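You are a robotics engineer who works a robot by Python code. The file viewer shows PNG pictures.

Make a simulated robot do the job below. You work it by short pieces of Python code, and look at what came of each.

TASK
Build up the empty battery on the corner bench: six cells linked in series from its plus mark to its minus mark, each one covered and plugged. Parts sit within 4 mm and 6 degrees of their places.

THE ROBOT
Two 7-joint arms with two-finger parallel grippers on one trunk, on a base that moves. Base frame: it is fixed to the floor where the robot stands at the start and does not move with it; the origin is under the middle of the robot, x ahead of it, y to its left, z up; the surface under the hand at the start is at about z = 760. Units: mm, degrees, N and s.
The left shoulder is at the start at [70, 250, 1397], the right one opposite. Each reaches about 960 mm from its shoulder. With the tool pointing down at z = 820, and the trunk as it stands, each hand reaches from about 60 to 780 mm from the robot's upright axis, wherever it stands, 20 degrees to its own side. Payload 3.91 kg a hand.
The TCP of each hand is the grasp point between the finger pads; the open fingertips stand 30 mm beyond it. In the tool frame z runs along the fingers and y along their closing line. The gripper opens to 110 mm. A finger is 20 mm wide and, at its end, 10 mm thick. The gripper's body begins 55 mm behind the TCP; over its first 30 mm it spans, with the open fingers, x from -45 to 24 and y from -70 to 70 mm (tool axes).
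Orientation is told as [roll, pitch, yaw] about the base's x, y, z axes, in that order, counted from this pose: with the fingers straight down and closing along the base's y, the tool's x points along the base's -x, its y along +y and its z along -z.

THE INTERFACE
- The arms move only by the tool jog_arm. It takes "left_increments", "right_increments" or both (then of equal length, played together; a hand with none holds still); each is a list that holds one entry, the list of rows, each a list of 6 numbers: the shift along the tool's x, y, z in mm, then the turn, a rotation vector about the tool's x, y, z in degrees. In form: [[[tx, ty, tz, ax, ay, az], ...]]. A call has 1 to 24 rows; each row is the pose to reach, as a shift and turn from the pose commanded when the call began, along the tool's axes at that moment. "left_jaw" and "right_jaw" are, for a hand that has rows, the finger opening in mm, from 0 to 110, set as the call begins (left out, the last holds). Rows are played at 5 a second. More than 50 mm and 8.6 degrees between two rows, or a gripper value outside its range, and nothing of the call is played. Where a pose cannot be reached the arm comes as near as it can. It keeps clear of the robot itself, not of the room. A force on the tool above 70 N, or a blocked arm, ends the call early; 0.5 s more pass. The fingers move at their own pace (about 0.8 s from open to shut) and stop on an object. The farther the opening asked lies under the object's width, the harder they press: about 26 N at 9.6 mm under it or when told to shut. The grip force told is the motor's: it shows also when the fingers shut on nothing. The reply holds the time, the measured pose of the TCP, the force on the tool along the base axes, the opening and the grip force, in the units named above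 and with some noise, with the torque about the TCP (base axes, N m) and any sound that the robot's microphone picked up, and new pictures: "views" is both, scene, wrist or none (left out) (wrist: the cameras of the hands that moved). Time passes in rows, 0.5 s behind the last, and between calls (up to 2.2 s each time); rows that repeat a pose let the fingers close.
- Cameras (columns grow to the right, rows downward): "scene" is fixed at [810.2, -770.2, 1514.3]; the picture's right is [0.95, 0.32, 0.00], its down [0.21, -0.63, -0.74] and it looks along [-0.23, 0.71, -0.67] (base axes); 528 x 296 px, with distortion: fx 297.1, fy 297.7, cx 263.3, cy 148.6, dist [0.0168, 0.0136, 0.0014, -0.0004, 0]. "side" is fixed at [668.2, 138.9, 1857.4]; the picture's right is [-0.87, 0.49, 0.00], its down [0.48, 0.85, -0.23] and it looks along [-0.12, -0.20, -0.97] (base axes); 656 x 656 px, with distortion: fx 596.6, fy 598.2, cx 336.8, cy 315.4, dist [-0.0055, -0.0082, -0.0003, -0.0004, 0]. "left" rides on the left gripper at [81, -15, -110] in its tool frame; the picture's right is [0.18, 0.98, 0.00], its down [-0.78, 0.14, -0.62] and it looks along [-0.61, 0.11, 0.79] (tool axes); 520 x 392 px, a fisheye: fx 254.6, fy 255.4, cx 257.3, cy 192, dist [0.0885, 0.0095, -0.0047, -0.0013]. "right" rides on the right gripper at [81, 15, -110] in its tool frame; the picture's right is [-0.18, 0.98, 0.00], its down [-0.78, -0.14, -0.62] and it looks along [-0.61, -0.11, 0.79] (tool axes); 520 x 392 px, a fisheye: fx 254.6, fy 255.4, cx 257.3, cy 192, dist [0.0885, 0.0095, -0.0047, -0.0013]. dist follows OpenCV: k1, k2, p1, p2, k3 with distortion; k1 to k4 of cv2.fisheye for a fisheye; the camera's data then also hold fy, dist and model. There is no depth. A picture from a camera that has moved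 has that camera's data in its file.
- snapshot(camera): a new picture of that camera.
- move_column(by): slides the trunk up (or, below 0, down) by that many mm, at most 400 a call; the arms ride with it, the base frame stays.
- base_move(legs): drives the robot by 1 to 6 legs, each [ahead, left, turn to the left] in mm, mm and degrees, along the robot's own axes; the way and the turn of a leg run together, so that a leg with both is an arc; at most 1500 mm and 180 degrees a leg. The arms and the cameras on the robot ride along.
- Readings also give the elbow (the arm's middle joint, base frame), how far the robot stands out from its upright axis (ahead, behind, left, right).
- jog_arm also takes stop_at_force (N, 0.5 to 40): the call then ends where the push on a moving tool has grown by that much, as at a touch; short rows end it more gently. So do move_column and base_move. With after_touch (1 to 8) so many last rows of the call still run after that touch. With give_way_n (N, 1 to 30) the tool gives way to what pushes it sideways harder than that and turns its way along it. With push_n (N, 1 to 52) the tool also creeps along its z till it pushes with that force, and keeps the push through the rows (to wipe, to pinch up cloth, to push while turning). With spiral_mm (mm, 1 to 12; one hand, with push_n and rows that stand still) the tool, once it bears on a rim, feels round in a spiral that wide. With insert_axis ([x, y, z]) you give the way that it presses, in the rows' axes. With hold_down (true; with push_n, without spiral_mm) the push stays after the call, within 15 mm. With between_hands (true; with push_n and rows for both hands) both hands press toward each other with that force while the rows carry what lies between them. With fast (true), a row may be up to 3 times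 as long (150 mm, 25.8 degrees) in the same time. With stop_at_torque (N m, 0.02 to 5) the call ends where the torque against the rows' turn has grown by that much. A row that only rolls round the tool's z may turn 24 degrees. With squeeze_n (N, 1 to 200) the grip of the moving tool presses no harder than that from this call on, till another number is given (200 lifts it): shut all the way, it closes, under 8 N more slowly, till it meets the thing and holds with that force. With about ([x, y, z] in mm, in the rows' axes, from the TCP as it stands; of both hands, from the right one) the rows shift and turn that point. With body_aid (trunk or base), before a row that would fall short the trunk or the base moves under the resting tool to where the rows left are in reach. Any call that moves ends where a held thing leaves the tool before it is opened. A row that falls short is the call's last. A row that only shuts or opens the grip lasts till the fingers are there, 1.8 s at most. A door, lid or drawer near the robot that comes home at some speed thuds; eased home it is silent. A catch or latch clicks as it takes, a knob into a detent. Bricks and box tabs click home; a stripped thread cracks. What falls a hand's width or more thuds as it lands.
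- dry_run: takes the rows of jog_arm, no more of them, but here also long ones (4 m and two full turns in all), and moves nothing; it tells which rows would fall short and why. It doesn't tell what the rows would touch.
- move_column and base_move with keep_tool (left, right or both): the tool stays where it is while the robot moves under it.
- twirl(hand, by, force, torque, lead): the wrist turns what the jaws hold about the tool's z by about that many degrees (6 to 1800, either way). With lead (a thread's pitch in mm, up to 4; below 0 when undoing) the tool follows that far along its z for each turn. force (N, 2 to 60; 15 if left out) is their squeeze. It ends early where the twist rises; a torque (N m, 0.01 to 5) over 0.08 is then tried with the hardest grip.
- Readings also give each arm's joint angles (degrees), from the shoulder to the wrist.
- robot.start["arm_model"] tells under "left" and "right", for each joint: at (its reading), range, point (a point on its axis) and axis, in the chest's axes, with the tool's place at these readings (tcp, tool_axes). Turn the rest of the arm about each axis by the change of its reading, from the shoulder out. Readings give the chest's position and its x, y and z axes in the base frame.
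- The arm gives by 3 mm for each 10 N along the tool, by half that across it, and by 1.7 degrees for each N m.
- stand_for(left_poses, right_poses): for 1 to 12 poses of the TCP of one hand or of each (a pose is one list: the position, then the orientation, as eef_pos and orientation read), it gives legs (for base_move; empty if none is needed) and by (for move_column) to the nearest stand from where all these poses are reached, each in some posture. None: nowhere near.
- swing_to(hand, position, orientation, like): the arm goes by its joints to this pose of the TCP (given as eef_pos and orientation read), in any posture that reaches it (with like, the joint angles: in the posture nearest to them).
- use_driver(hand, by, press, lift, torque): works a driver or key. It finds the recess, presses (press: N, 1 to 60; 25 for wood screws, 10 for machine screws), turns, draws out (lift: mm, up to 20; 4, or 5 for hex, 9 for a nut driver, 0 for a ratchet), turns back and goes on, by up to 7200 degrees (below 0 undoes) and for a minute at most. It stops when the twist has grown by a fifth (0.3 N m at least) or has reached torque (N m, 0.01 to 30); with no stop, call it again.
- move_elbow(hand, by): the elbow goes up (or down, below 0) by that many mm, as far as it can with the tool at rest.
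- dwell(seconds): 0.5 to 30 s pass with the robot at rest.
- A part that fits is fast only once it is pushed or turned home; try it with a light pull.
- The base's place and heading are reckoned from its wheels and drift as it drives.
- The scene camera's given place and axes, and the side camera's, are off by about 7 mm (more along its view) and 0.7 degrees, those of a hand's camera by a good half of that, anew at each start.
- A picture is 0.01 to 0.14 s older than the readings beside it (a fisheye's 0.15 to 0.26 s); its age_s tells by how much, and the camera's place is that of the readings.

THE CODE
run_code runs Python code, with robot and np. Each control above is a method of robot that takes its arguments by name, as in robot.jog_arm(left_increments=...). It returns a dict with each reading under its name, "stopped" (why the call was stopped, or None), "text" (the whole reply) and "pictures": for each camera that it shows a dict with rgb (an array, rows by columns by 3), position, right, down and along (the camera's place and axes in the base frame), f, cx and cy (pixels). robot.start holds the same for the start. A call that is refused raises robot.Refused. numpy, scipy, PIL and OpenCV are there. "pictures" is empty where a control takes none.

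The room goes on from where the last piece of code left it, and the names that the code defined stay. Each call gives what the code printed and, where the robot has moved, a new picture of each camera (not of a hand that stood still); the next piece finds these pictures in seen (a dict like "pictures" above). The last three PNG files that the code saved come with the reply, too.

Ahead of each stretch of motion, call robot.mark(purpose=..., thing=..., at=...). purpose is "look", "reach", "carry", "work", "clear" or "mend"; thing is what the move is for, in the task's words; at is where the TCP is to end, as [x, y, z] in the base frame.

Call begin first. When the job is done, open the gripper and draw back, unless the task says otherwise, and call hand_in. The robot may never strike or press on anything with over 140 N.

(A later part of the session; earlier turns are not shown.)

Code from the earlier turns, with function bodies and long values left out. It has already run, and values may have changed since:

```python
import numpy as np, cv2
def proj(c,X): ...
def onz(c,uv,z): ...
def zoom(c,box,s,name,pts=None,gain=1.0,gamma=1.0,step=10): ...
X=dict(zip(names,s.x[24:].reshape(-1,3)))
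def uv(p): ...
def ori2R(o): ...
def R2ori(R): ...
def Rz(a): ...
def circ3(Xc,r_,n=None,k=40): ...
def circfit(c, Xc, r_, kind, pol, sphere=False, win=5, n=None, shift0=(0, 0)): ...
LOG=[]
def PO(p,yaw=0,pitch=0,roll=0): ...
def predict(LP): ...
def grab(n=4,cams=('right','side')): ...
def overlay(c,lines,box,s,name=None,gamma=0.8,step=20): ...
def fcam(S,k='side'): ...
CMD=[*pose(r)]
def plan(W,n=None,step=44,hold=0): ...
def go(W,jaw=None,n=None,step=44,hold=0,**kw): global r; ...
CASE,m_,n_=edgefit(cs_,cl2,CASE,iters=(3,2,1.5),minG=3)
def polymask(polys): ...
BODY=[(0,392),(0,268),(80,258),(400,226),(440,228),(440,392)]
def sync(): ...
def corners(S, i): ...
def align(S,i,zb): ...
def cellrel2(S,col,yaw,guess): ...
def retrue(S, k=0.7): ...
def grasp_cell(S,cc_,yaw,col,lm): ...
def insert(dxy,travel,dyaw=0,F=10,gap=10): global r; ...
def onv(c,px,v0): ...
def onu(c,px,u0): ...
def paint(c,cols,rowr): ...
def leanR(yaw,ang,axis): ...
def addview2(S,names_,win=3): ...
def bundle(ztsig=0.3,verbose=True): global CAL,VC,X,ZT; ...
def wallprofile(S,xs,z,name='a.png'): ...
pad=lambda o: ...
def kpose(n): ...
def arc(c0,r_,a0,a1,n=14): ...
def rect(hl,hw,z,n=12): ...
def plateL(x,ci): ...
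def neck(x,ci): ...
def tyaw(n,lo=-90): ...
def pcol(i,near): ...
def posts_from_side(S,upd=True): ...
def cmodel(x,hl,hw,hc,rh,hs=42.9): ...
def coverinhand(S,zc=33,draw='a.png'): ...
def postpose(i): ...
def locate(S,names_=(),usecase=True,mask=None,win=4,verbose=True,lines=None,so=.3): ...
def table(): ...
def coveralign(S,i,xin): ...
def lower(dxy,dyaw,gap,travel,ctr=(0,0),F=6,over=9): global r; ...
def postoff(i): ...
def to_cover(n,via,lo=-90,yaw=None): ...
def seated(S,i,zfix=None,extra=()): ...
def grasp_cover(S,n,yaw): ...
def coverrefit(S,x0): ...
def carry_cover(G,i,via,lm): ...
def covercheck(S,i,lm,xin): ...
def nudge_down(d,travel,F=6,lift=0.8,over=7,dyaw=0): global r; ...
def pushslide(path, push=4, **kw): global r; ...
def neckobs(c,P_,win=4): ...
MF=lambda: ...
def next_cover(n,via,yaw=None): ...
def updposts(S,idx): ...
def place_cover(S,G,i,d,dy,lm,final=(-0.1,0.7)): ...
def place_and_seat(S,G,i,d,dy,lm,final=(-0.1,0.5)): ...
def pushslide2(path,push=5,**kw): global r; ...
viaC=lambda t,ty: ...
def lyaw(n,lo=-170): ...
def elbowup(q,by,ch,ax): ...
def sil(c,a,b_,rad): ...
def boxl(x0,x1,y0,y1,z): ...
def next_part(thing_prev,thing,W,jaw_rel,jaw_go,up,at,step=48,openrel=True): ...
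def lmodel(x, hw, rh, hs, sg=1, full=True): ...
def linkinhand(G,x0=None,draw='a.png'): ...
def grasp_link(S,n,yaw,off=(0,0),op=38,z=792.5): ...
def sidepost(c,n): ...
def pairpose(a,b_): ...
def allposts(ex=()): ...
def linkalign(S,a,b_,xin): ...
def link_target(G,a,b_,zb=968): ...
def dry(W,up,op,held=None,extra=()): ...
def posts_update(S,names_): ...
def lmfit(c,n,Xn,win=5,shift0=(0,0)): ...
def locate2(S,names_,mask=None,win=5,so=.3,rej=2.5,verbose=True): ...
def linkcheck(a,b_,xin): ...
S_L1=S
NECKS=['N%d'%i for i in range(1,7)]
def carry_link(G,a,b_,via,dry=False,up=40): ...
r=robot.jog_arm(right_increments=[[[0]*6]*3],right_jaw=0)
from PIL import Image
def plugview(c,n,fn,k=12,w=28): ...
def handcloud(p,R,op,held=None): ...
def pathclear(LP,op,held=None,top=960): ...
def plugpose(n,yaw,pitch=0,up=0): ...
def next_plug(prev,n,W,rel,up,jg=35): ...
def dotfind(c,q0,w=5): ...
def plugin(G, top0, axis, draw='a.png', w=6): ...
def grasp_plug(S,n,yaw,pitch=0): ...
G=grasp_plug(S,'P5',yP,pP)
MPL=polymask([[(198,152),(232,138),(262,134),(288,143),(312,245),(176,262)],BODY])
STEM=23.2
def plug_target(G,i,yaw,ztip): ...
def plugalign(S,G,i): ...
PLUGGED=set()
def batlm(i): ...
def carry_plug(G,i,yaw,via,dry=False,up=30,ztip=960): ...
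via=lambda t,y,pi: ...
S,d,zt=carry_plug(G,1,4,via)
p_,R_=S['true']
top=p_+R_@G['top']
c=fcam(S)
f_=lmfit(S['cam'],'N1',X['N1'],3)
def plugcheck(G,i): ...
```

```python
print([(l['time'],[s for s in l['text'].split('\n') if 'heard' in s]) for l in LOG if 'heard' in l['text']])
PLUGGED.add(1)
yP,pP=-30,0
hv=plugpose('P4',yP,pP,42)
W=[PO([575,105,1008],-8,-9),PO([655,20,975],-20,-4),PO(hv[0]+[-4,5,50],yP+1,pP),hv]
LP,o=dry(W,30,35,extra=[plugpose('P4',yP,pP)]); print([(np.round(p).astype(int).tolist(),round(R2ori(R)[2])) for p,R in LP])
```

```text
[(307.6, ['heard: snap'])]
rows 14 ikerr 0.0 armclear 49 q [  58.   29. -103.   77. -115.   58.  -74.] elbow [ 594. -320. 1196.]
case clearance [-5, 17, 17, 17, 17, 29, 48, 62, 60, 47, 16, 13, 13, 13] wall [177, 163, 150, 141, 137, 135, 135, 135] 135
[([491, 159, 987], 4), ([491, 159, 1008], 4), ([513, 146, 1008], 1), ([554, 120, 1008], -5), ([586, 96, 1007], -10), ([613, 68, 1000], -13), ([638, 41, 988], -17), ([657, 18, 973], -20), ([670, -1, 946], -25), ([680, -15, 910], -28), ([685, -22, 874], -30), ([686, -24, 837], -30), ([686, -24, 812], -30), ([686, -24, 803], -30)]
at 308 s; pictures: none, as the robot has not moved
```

```python
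yP,pP=-65,0
hv=plugpose('P4',yP,pP,42)
W=[PO([575,105,1008],-22,-9),PO([655,20,975],-48,-4),PO(hv[0]+[-4,5,50],yP+2,pP),hv]
LP,o=dry(W,30,35,extra=[plugpose('P4',yP,pP)])
S=next_plug('plug','P4',W,30,30,jg=34)
```

```text
rows 17 ikerr 0.0 armclear 47 q [  54.   29.  -97.   77. -118.   61.  -41.] elbow [ 583. -326. 1180.]
case clearance [-5, 17, 17, 17, 17, 17, 16, 19, 31, 44, 55, 48, 41, 44, 46, 46, 46] wall [161, 149, 139, 133, 131, 130, 130, 130] 130
t 308.6 stop None pos [490.3, 159.3, 978.2] ori [-0.2, -14.3, 4.2] F [-0.2, 0.1, 0.2] T [-0.01, -0.03, -0.02] open 29.7 grip 0.1 q [71, 6, -108, 106, -127, 84, -59] elbow [621, -154, 1257] chz 1392.3
t 313.1 stop None pos [686.0, -22.7, 846.5] ori [0.1, -0.2, -65.1] F [0.3, -0.1, -0.8] T [0.02, -0.02, 0.02] open 33.9 grip 0.1 q [57, 32, -96, 84, -118, 65, -38] elbow [591, -343, 1199] chz 1391.7
   meas-target [-0.1  1.   1.4]
locate [-0.01, -0.52, 0.26, -0.01, 0.0, -0.0] {'P4': [-0.0, 0.0]}
[686.  -23.2 846.8] [  0.1  -0.2 -65.1]
at 313 s; pictures: scene, right, side, a.png, b.png
```

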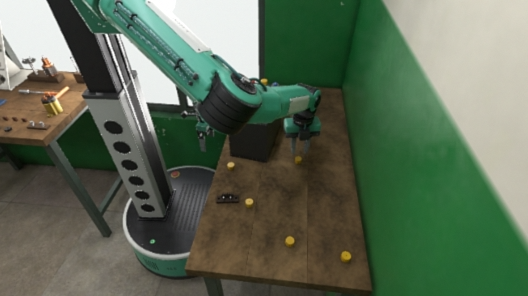

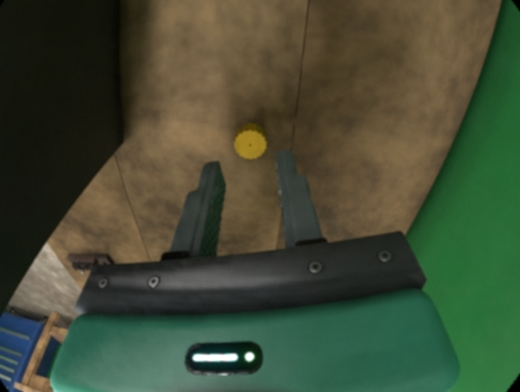

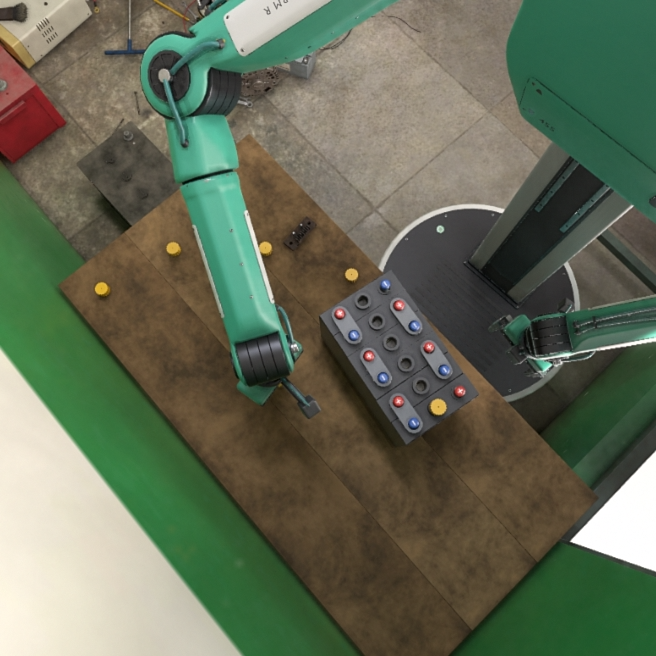

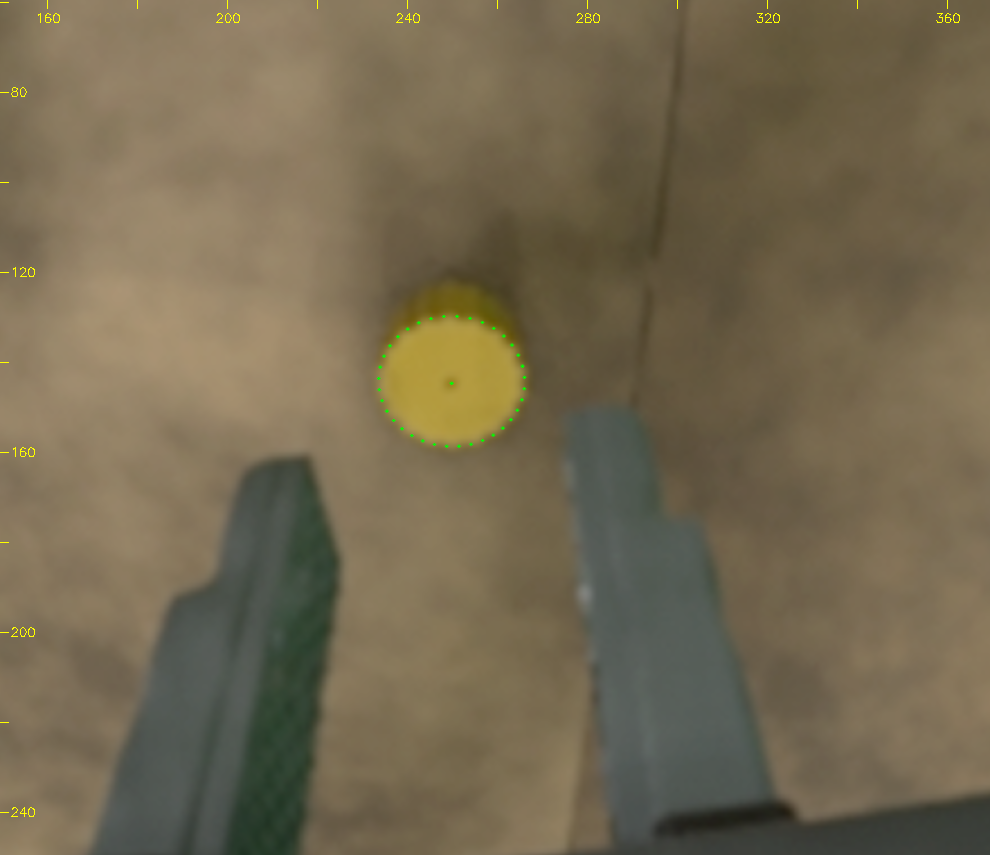

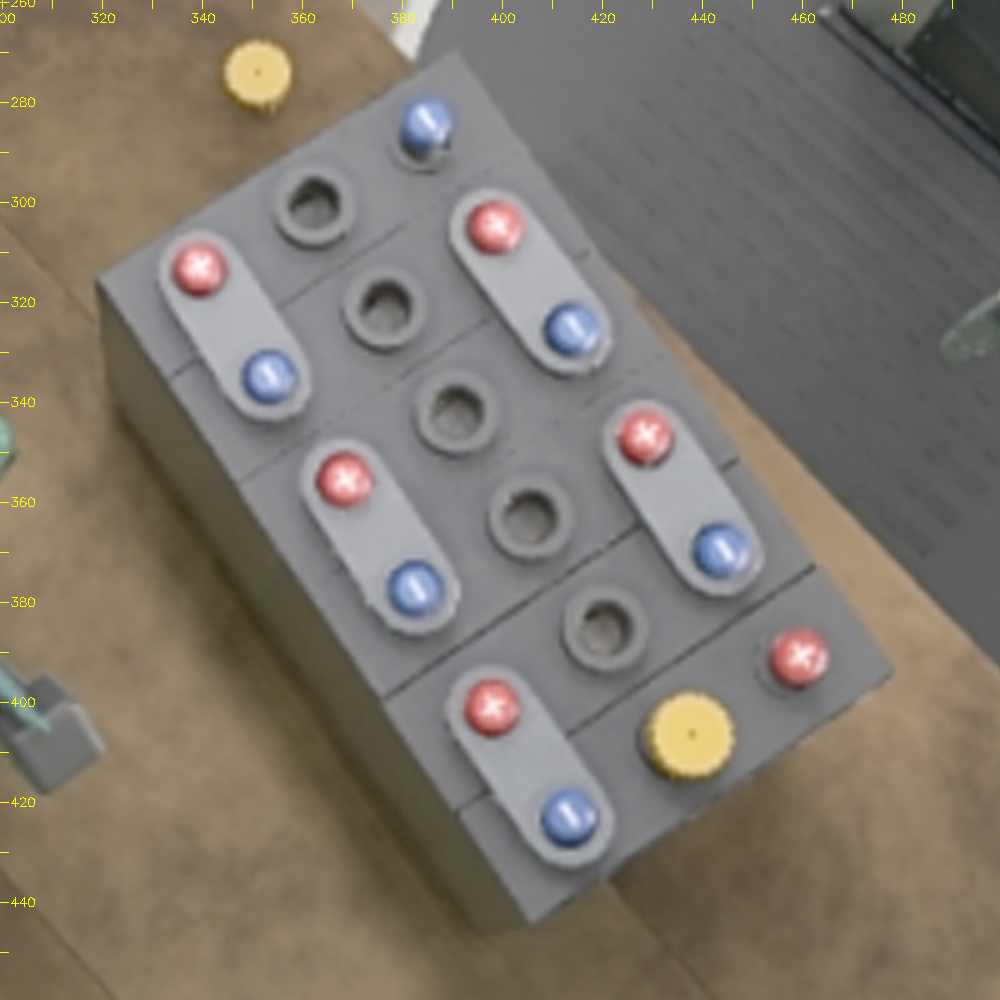

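```python
posts_update(S,[n for n in X if n[0]=='T'])
G=grasp_plug(S,'P4',yP,pP)
via=lambda t,y,pi:[PO([672,-10,910],-66,pi),PO([625,35,1008],-68,pi),PO([545,88,1022],y,pi)]
S,d,zt=carry_plug(G,2,-70,via,ztip=962)
```

```text
T1n [0.0, 0.0] 7.7 5.5  | T1f [-0.0, 0.0] 7.5 4.2  | T2n [0.0, 0.0] 7.5 4.2  | T2f [0.0, 0.0] 7.7 5.8  | T3n [-0.2, -0.2] 7.7 5.6  | T3f [-0.0, -0.1] 7.6 4.2  | T4n [0.1, -0.0] 7.6 4.1  | T4f [-0.0, -0.0] 7.8 5.7  | T5n [0.0, -0.0] 7.8 5.7  | T5f [-0.1, -0.1] 7.5 4.1  | T6n [0.0, 0.0] 7.5 4.2  | T6f [0.1, 0.0] 7.8 5.5  | 
t 314.4 stop None pos [685.0, -24.2, 800.6] ori [0.1, -0.2, -65.1] F [-0.4, 0.1, -0.1] T [0.02, -0.01, -0.02] open 33.9 grip 0.0 q [54, 29, -97, 77, -119, 61, -40] elbow [578, -328, 1179] chz 1391.7
   meas-target [-1.1 -0.5 -2.5]
t 315.2 stop None pos [684.8, -24.3, 800.9] ori [0.1, -0.2, -65.0] F [0.0, -0.1, 0.5] T [0.01, 0.0, 0.0] open 22.0 grip 26.1 q [54, 29, -97, 77, -119, 61, -40] elbow [578, -328, 1179] chz 1391.7
plug top in hand [ 0.4  0.  17.8] was [ 0.6  0.  17.8] dot 13.0 axis [-0.  0. -1.]
rows 12 ikerr 0.0 armclear 51 q [  63.   17.  -94.  109. -118.   88.    1.] elbow [ 614. -232. 1215.]
case clearance [46, 46, 40, 33, 52, 42, 30, 21, 21, 17, 6, 2] wall [151, 163, 179, 204, 234, 260, 278, 284] 130
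t 318.7 stop None pos [499.3, 117.3, 1000.3] ori [0.2, -0.3, -70.0] F [-0.2, 0.2, 1.2] T [0.02, -0.02, -0.02] open 22.0 grip 26.0 q [63, 17, -94, 109, -118, 88, 1] elbow [617, -235, 1216] chz 1391.8
   meas-target [ 0.5 -1.2 -2.7]
plug top in hand [ 0.5  0.1 17.8] was [ 0.4  0.  17.8] dot 33.1 axis [-0.  0. -1.]
locate [0.46, 1.1, 3.19, -0.12, -0.06, 0.04] {'T1n': [-0.0, -0.3], 'T1f': [-0.3, 0.1], 'T2n': [0.1, 0.2], 'T2f': [0.3, 0.1]}
true [ 499.8  118.4 1003.5] [0.22, -0.43, -69.96] shift [-1.16, 0.16] tip z 962.5 tilt [-0.3, 0.1]
at 319 s; pictures: scene, right, side, a.png
```

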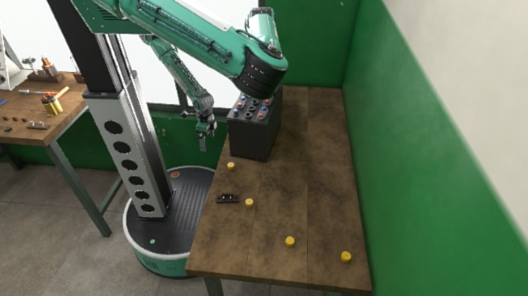

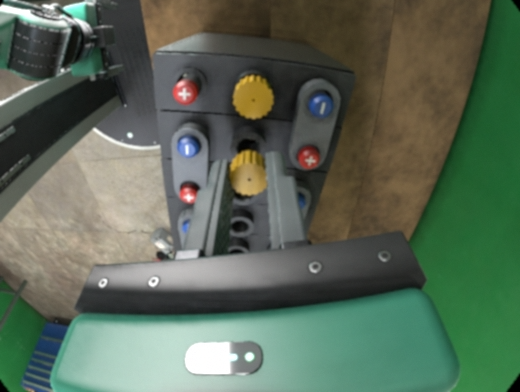

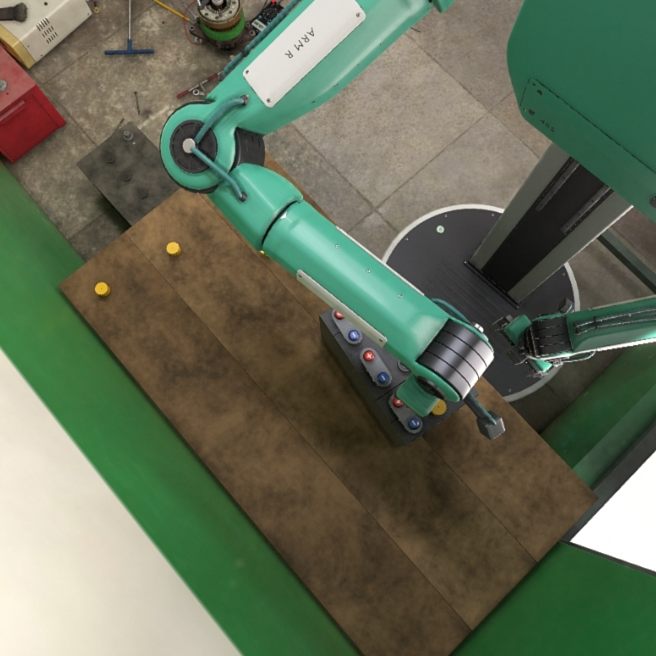

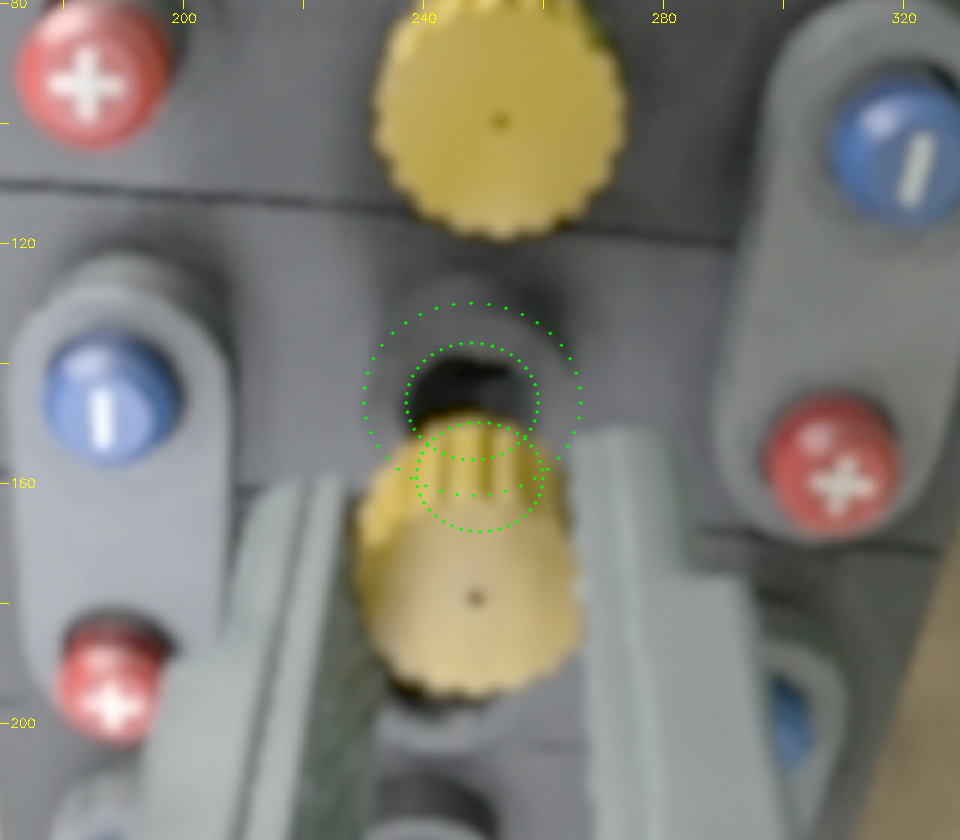

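```python
im=S['right']['rgb'].astype(float).mean(2)[118:168,220:280]; im=np.clip((im-10)/(110-10),0,1)**0.7*255
big=cv2.resize(im,None,fx=16,fy=16,interpolation=cv2.INTER_CUBIC).clip(0,255).astype(np.uint8); big=np.dstack([big]*3)
for P_ in (circ3(X['N2'],7.9),circ3(X['N2'],13)):
    for q in proj(S['cam'],P_): cv2.circle(big,(int((q[0]-220+.5)*16),int((q[1]-118+.5)*16)),2,(0,255,0),-1)
Image.fromarray(big).save('a.png')
c=fcam(S); q,s=dotfind(c,proj(c,X['N1']+[0,0,15])[0],3); q2,s2=dotfind(S['cam'],[253,100],4)
print(q,s,q2,s2,onz(S['cam'],q2,960.5),X['N1'])
SP=grab(1,('scene',))
```

```text
[437.9 406.4] 9.194396350285274 [253.   99.8] 19.190786671445835 [[495.5 158.2 960.5]] [494.9 158.3 945.5]
at 319 s; pictures: a.png
```

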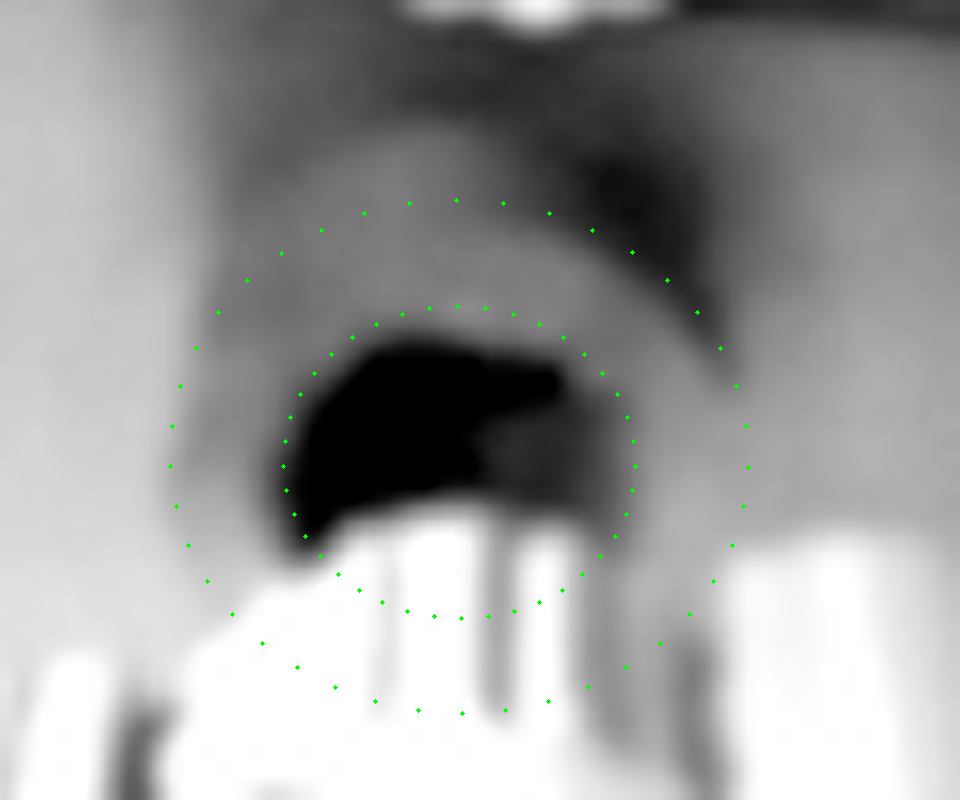

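```python
for n in NECKS: X[n]=X[n]+[0.1,-0.6,0]
d,zt=plugalign(S,G,2)
lower(d+[0,-0.2],0,zt-945.5,zt-937,F=8,over=7)
Q,c_=plugcheck(G,2)
```

```text
true [ 499.8  118.4 1003.5] [0.22, -0.43, -69.96] shift [-1.06, -0.44] tip z 962.5 tilt [-0.3, 0.1]
t 321.6 stop stopped in row 10 (right hand): the force on the tool changed by as much as was asked; the commanded pose now lies on the row's line, as far along as the tool got pos [498.4, 117.7, 977.2] ori [0.2, -0.2, -70.0] F [0.9, 1.1, -0.7] T [0.03, 0.03, 0.01] open 22.0 grip 26.1 q [62, 16, -96, 108, -120, 86, 0] elbow [607, -234, 1204] chz 1391.7
   >> ['heard: snap', "stopped in row 10 (right hand): the force on the tool changed by as much as was asked; the commanded pose now lies on the row's line, as far along as the tool got"]
   went down 23.1 of expected 25.5
plug top in hand [ 0.6  0.  17.8] was [ 0.4  0.  17.8] dot 26.4 axis [-0.  0. -1.]
plug top z 961.7 offset [-0.1  0.2]
at 322 s; pictures: scene, right, side, a.png
```

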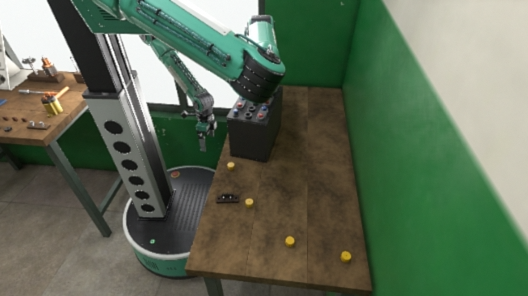

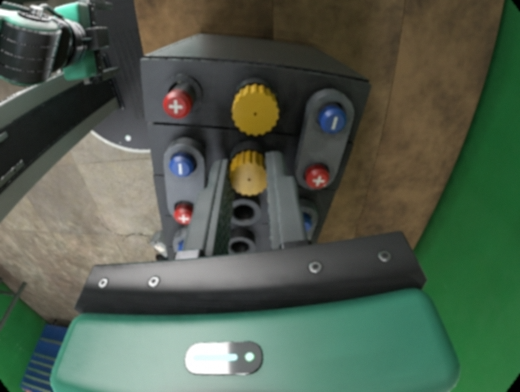

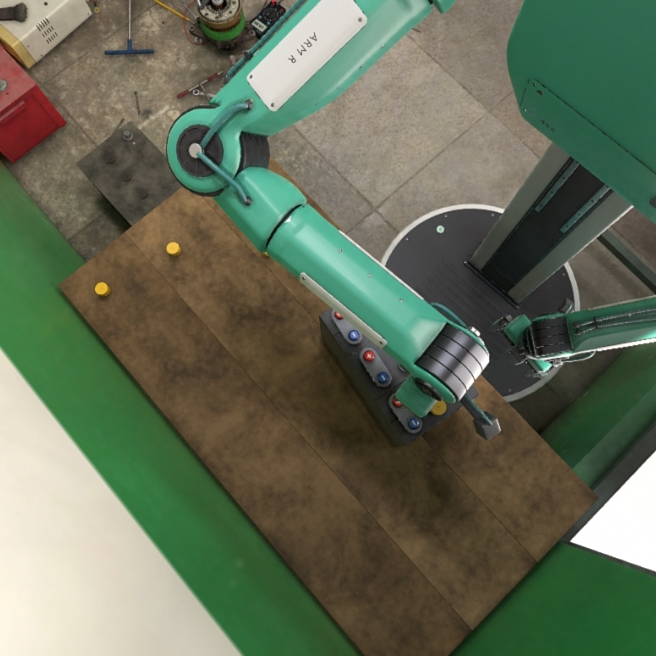

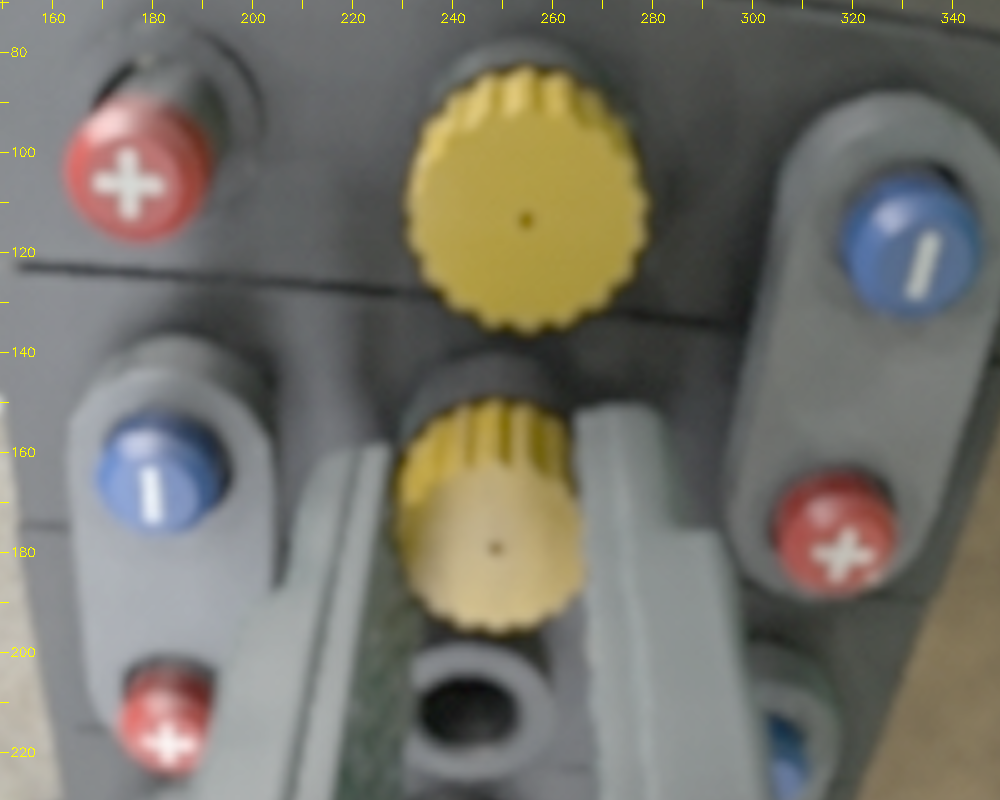

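```python
PLUGGED.add(2)
yP,pP=-14,-12
hv=plugpose('P6',yP,pP,42)
W=[PO([600,5,1012],-58,-3),PO([740,-165,970],-36,-8),PO(hv[0]+[-22,22,45],yP-3,pP),hv]
LP,o=dry(W,32,35,extra=[plugpose('P6',yP,pP)]); print([(np.round(p).astype(int).tolist(),round(R2ori(R)[2])) for p,R in LP]); print(uv(o[-1][2]).round())
```

```text
rows 22 ikerr 0.0 armclear 153 q [  56.   43.  -97.   47.  -98.   42. -137.] elbow [ 573. -414. 1219.]
case clearance [-5, 19, 21, 21, 22, 22, 23, 37, 64, 99, 112, 111, 122, 140, 162, 189, 217, 242, 266, 276, 276, 276] wall [80, 66, 53, 40, 26, 21, 21, 21] 21
[([498, 118, 985], -70), ([498, 118, 1009], -70), ([509, 106, 1011], -69), ([534, 78, 1011], -66), ([566, 44, 1012], -62), ([595, 10, 1012], -59), ([619, -17, 1011], -55), ([642, -45, 1007], -52), ([664, -72, 1000], -48), ([687, -100, 992], -45), ([709, -127, 983], -41), ([731, -154, 974], -37), ([753, -181, 964], -34), ([776, -209, 954], -30), ([799, -237, 942], -27), ([822, -264, 928], -23), ([843, -289, 912], -20), ([861, -309, 894], -18), ([880, -328, 869], -15), ([887, -335, 836], -14), ([887, -335, 811], -14), ([887, -335, 803], -14)]
[[ 191. -215. 1390.]
 [ 197. -290. 1390.]
 [ 277. -366. 1342.]
 [ 471. -526. 1219.]
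 [ 566. -531. 1146.]
 [ 760. -499.  988.]
 [ 770. -504.  935.]]
at 322 s; pictures: none, as the robot has not moved
```

```python
line=np.array([Rz(12.3)@[858,v,760] for v in np.arange(-620,-150,12.)])
overlay(S_L1['cam'],[line],(360,0,520,300),3.3,'a.png',gamma=0.7)
```

```text
at 322 s; pictures: a.png
```

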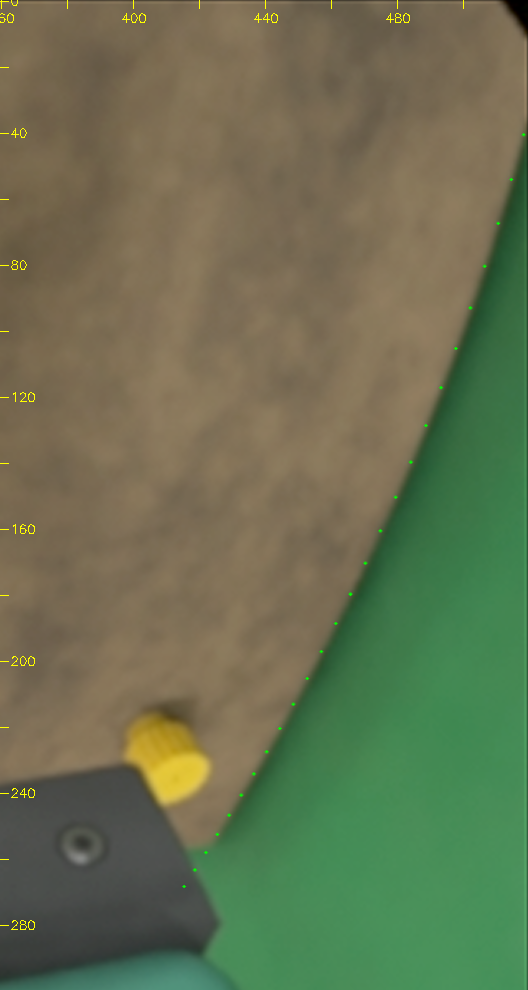

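```python
S=next_plug('plug','P6',W,30,32,jg=34)
```

```text
t 322.1 stop None pos [496.4, 116.0, 977.8] ori [0.1, -0.2, -70.0] F [0.3, -0.1, 0.5] T [-0.02, 0.02, 0.02] open 30.2 grip 0.0 q [62, 17, -96, 108, -120, 86, 0] elbow [605, -234, 1204] chz 1391.8
t 327.4 stop None pos [884.8, -336.3, 844.4] ori [0.0, -11.9, -13.9] F [0.2, 0.1, -0.1] T [0.01, 0.03, 0.0] open 34.0 grip 0.0 q [61, 48, -99, 57, -101, 45, -132] elbow [570, -443, 1254] chz 1392.0
   meas-target [-2.4 -0.9 -0.2]
locate [2.32, 0.24, 1.52, 0.0, -0.03, 0.0] {'P6': [0.0, 0.0]}
[ 887.1 -336.1  845.9] [  0.  -11.9 -13.9]
at 327 s; pictures: scene, right, side, a.png, b.png
```

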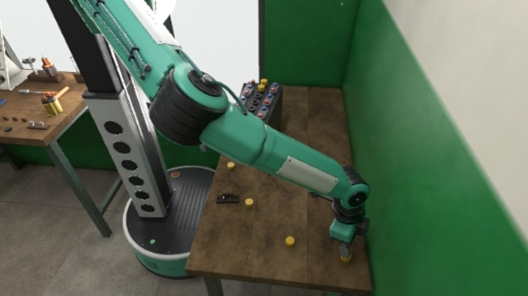

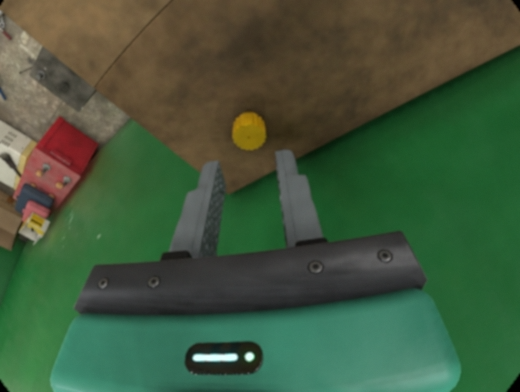

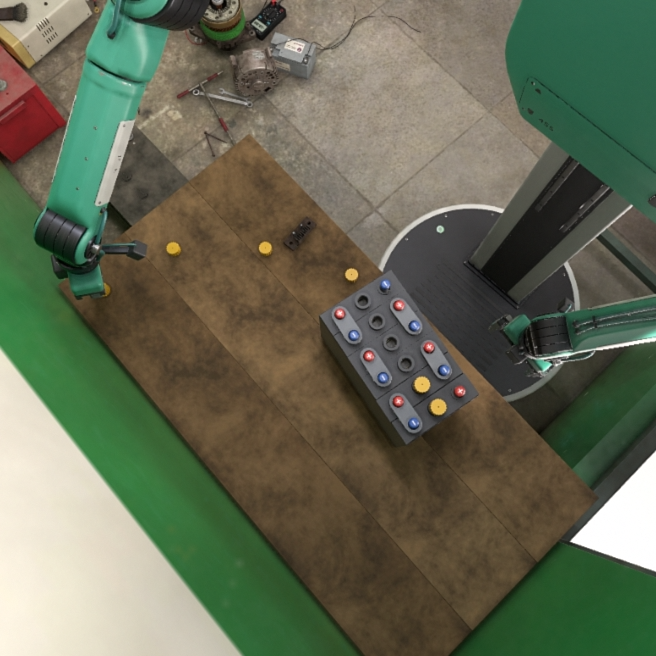

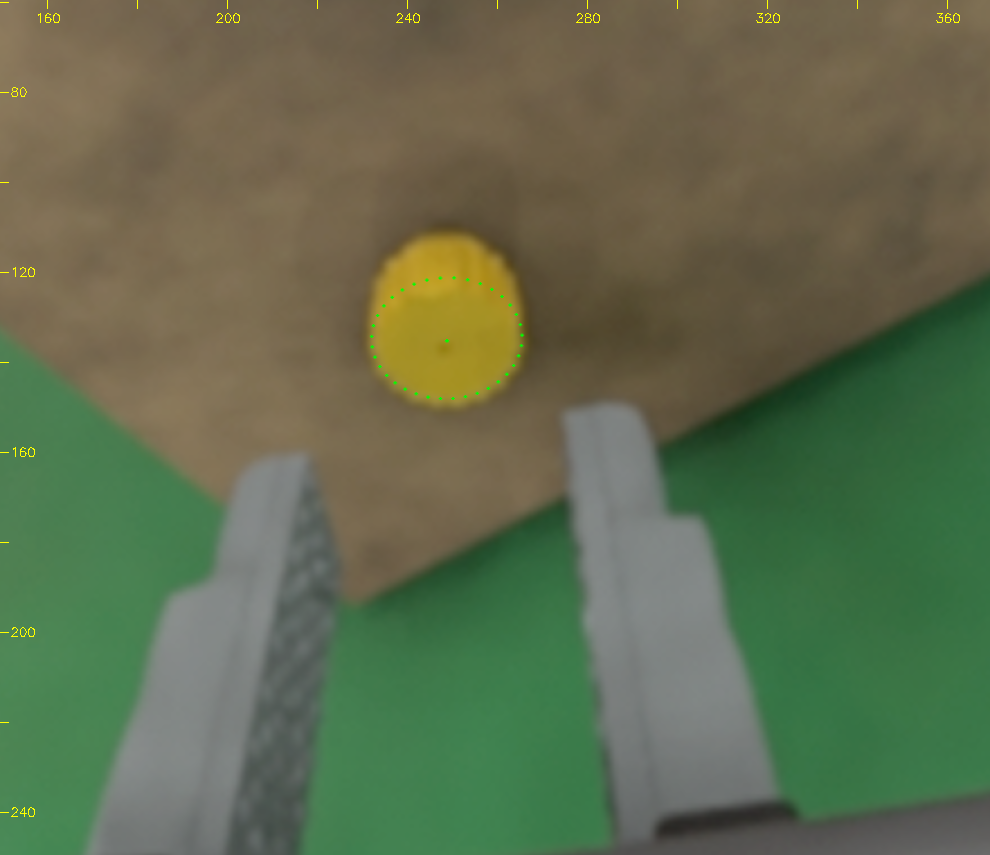

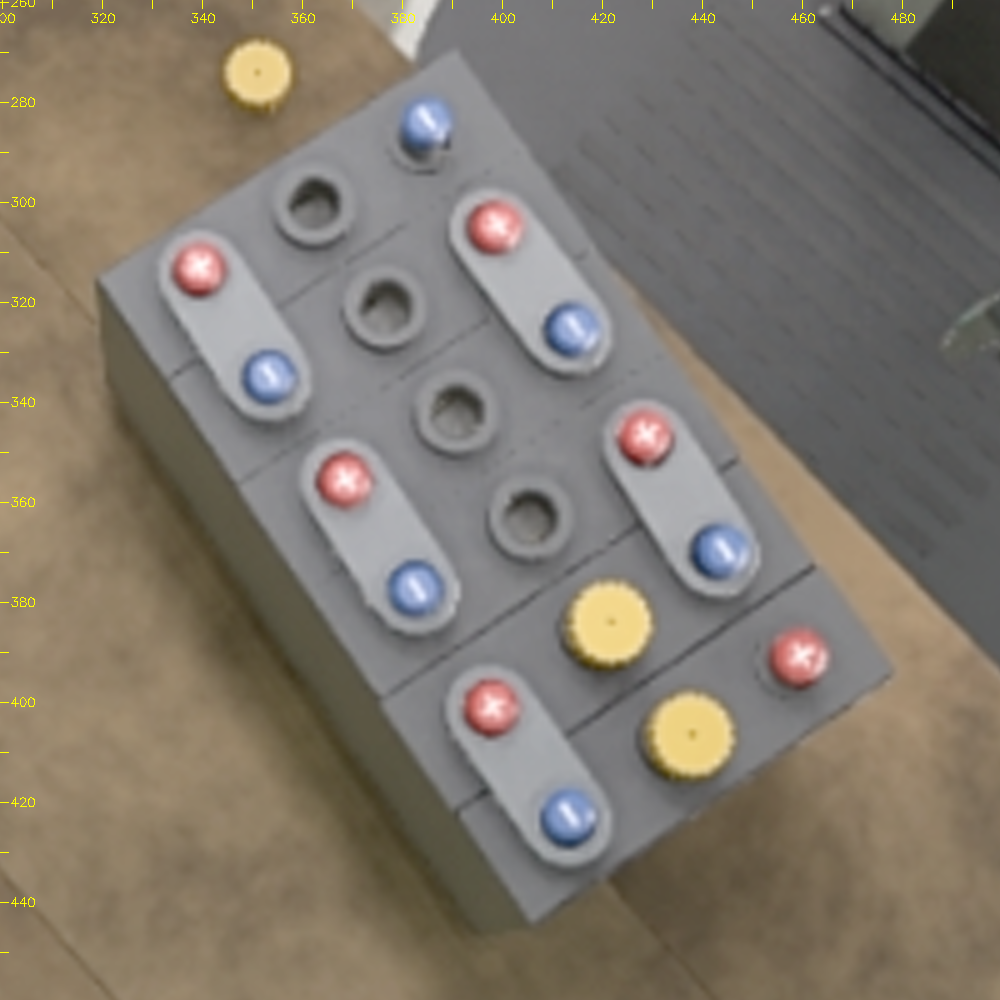

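```python
_lmfit1=lmfit
def lmfit(c,n,Xn,win=5,shift0=(0,0)):
    f_=_lmfit1(c,n,Xn,win,shift0)
    if n[0]=='P' and f_ is not None and np.linalg.norm(Xn-c['position'])<250 and 8<f_[0][0]<510 and 8<f_[0][1]<382:
        q,s=dotfind(c,f_[0],3)
        if s>4: return q,12.,max(f_[2],1.5)
    return f_
locate2(S,table(),mask=polymask([BODY]),win=6); print(S['true'][0])
posts_update(S,[n for n in X if n[0]=='T'])
G=grasp_plug(S,'P6',yP,pP)
via=lambda t,y,pi:[PO([845,-290,905],-19,pi),PO([700,-130,1000],-38,pi),PO([570,10,1022],y+8,pi)]
carry_plug(G,3,-60,via,ztip=962,dry=True)
```

```text
locate [1.6, 1.09, 0.78, 0.01, -0.02, 0.0] {'P6': [0.0, 0.0]}
[ 886.4 -335.2  845.2]
T1n [0.1, -0.1] 7.7 5.5  | T1f [-0.0, 0.0] 7.5 4.2  | T2n [0.0, 0.1] 7.4 4.2  | T2f [0.1, -0.1] 7.7 5.8  | T3n [0.1, 0.1] 7.7 5.7  | T3f [-0.0, 0.0] 7.6 4.2  | T4n [0.1, 0.0] 7.6 4.1  | T4f [0.1, 0.1] 7.9 5.7  | T5n [0.0, 0.0] 7.8 5.7  | T5f [0.0, 0.0] 7.5 4.0  | T6n [0.1, -0.0] 7.5 4.2  | T6f [-0.0, 0.0] 7.8 5.5  | 
t 328.9 stop None pos [886.5, -336.6, 801.5] ori [0.0, -11.9, -14.0] F [-0.5, -0.3, -0.8] T [-0.03, 0.0, -0.03] open 34.0 grip 0.0 q [57, 43, -98, 47, -98, 42, -137] elbow [570, -416, 1220] chz 1392.0
   meas-target [-0.7 -1.2 -1.1]
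t 329.6 stop None pos [886.4, -336.4, 801.7] ori [0.1, -11.8, -14.0] F [0.7, -0.4, -0.4] T [-0.01, -0.01, 0.02] open 22.0 grip 25.5 q [57, 43, -98, 47, -98, 42, -137] elbow [570, -416, 1220] chz 1392.0
plug top in hand [-1.2 -0.2 19.7] was [-0.3  0.  19.5] dot 9.4 axis [-0.2  0.  -1. ]
rows 19 ikerr 0.0 armclear 168 q [  63.   16.  -95.  111. -120.  100.   -6.] elbow [ 612. -229. 1212.]
case clearance [276, 276, 257, 227, 200, 172, 147, 129, 117, 113, 110, 73, 41, 26, 18, 17, 10, 3, 1] wall [178, 197, 216, 235, 255, 275, 289, 294] 21
at 330 s; pictures: scene, right, side, a.png
```

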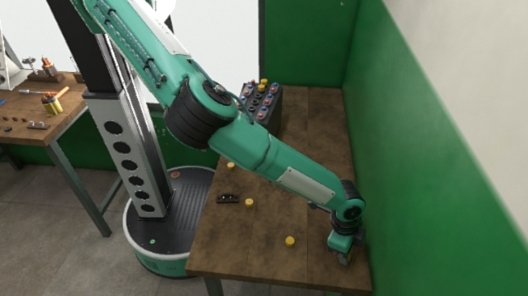

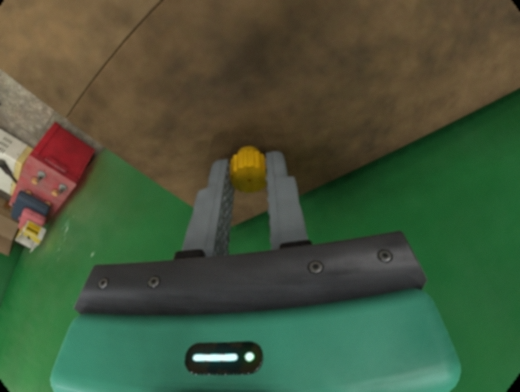

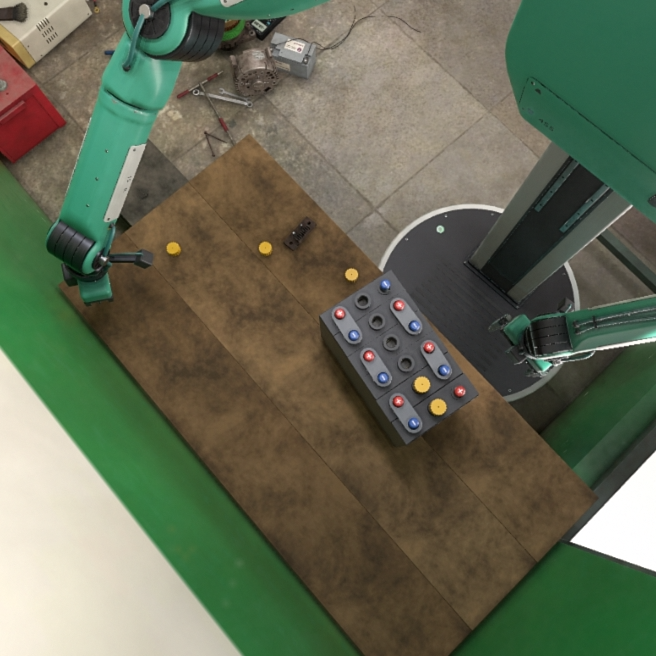

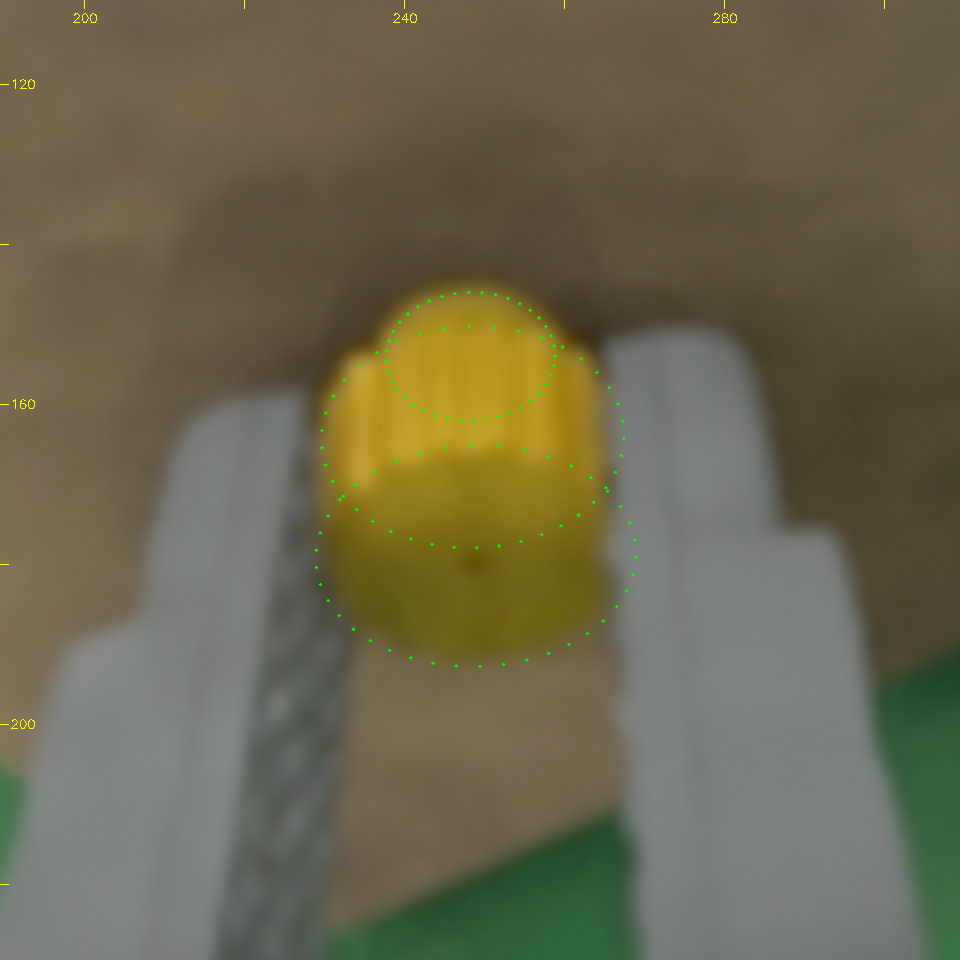

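```python
S,d,zt=carry_plug(G,3,-54,via,ztip=963)
```

```text
rows 19 ikerr 0.0 armclear 169 q [  64.   16.  -96.  112. -121.   99.  -11.] elbow [ 614. -230. 1215.]
case clearance [276, 276, 257, 227, 200, 172, 147, 130, 117, 113, 111, 74, 42, 27, 18, 17, 10, 4, 2] wall [179, 198, 218, 237, 257, 277, 290, 295] 21
t 334.6 stop None pos [498.1, 81.4, 1004.4] ori [0.2, -11.8, -54.2] F [-0.1, 0.3, -0.3] T [0.01, 0.02, -0.03] open 22.0 grip 25.9 q [65, 16, -97, 112, -120, 98, -10] elbow [618, -230, 1225] chz 1392.5
   meas-target [ 0.1 -0.2 -0.8]
plug top in hand [-0.9 -0.3 19.6] was [-1.2 -0.2 19.7] dot 20.0 axis [-0.2  0.  -1. ]
locate [-0.32, 2.25, 2.74, 0.07, -0.18, 0.29] {'T1f': [-0.0, -0.0], 'T2n': [-0.2, 0.1], 'T2f': [0.1, 0.2], 'T3n': [-0.1, -0.4], 'T4n': [0.0, 0.3], 'T5n': [0.3, -0.2], 'T6n': [-0.1, 0.1]}
true [ 497.8   83.7 1007.1] [0.39, -11.85, -53.94] shift [-0.04, -2.22] tip z 964.9 tilt [-0.3, -0.2]
at 335 s; pictures: scene, right, side, a.png
```

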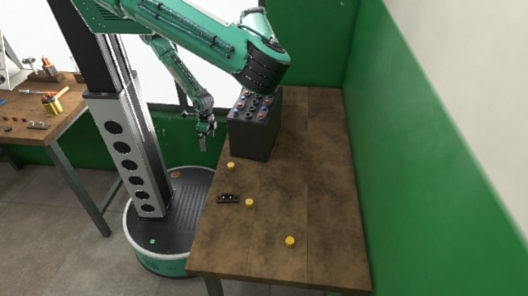

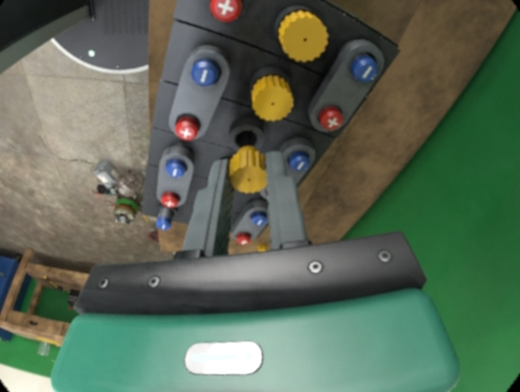

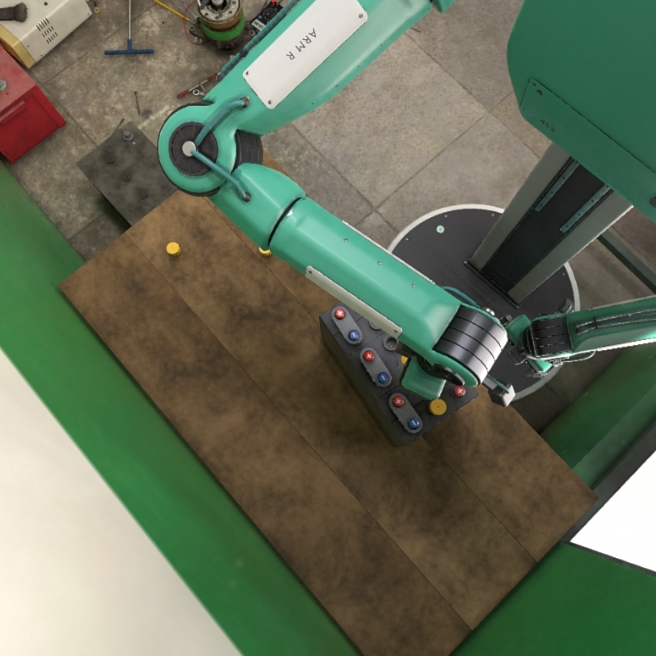

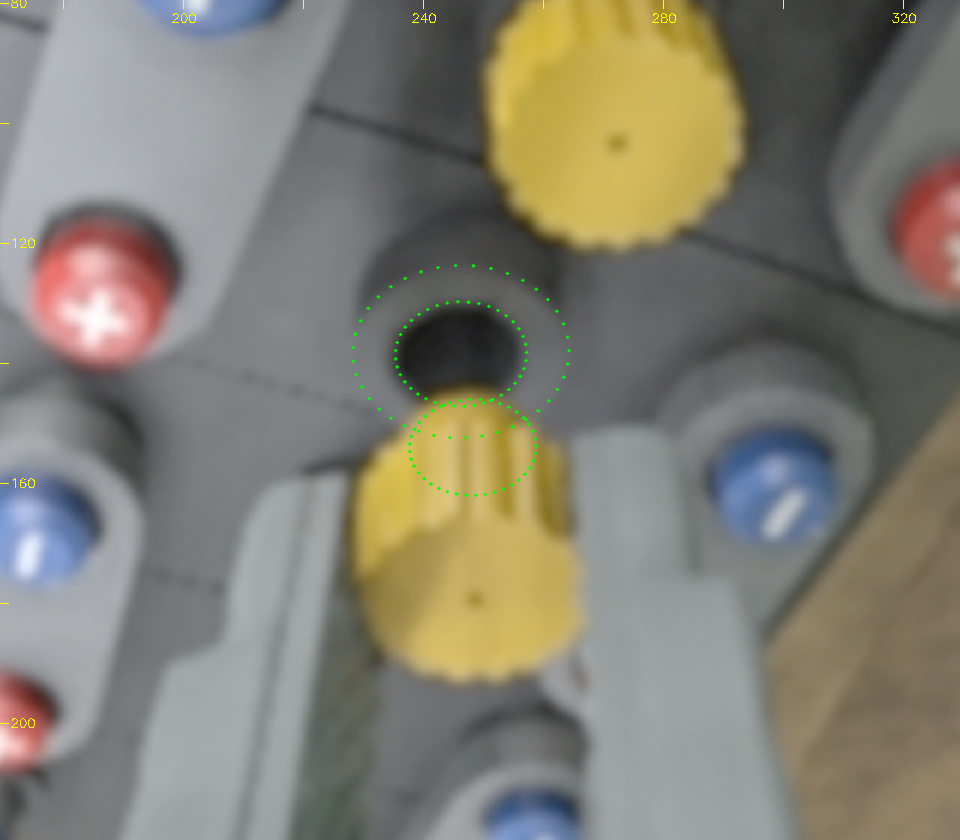

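```python
G['top']=np.array([-1.0,-0.2,19.65]); d,zt=plugalign(S,G,3)
lower(d+[0.1,-0.2],0,zt-945.5,zt-937,F=8,over=7)
Q,c_=plugcheck(G,3)
```

```text
true [ 497.8   83.7 1007.1] [0.39, -11.85, -53.94] shift [0.11, -2.39] tip z 964.9 tilt [-0.3, -0.2]
t 337.6 stop stopped in row 10 (right hand): the force on the tool changed by as much as was asked; the commanded pose now lies on the row's line, as far along as the tool got pos [498.1, 80.7, 977.8] ori [0.3, -11.7, -54.2] F [0.4, 2.8, -1.0] T [0.04, 0.01, 0.01] open 22.0 grip 25.9 q [63, 16, -99, 110, -123, 96, -11] elbow [611, -232, 1210] chz 1392.3
   >> ['heard: snap', "stopped in row 10 (right hand): the force on the tool changed by as much as was asked; the commanded pose now lies on the row's line, as far along as the tool got"]
   went down 26.6 of expected 27.9
plug top in hand [-1.  -0.1 19.7] was [-1.  -0.2 19.6] dot 23.3 axis [-0.2  0.  -1. ]
plug top z 960.4 offset [ 0.1 -0.6]
at 338 s; pictures: scene, right, side, a.png
```

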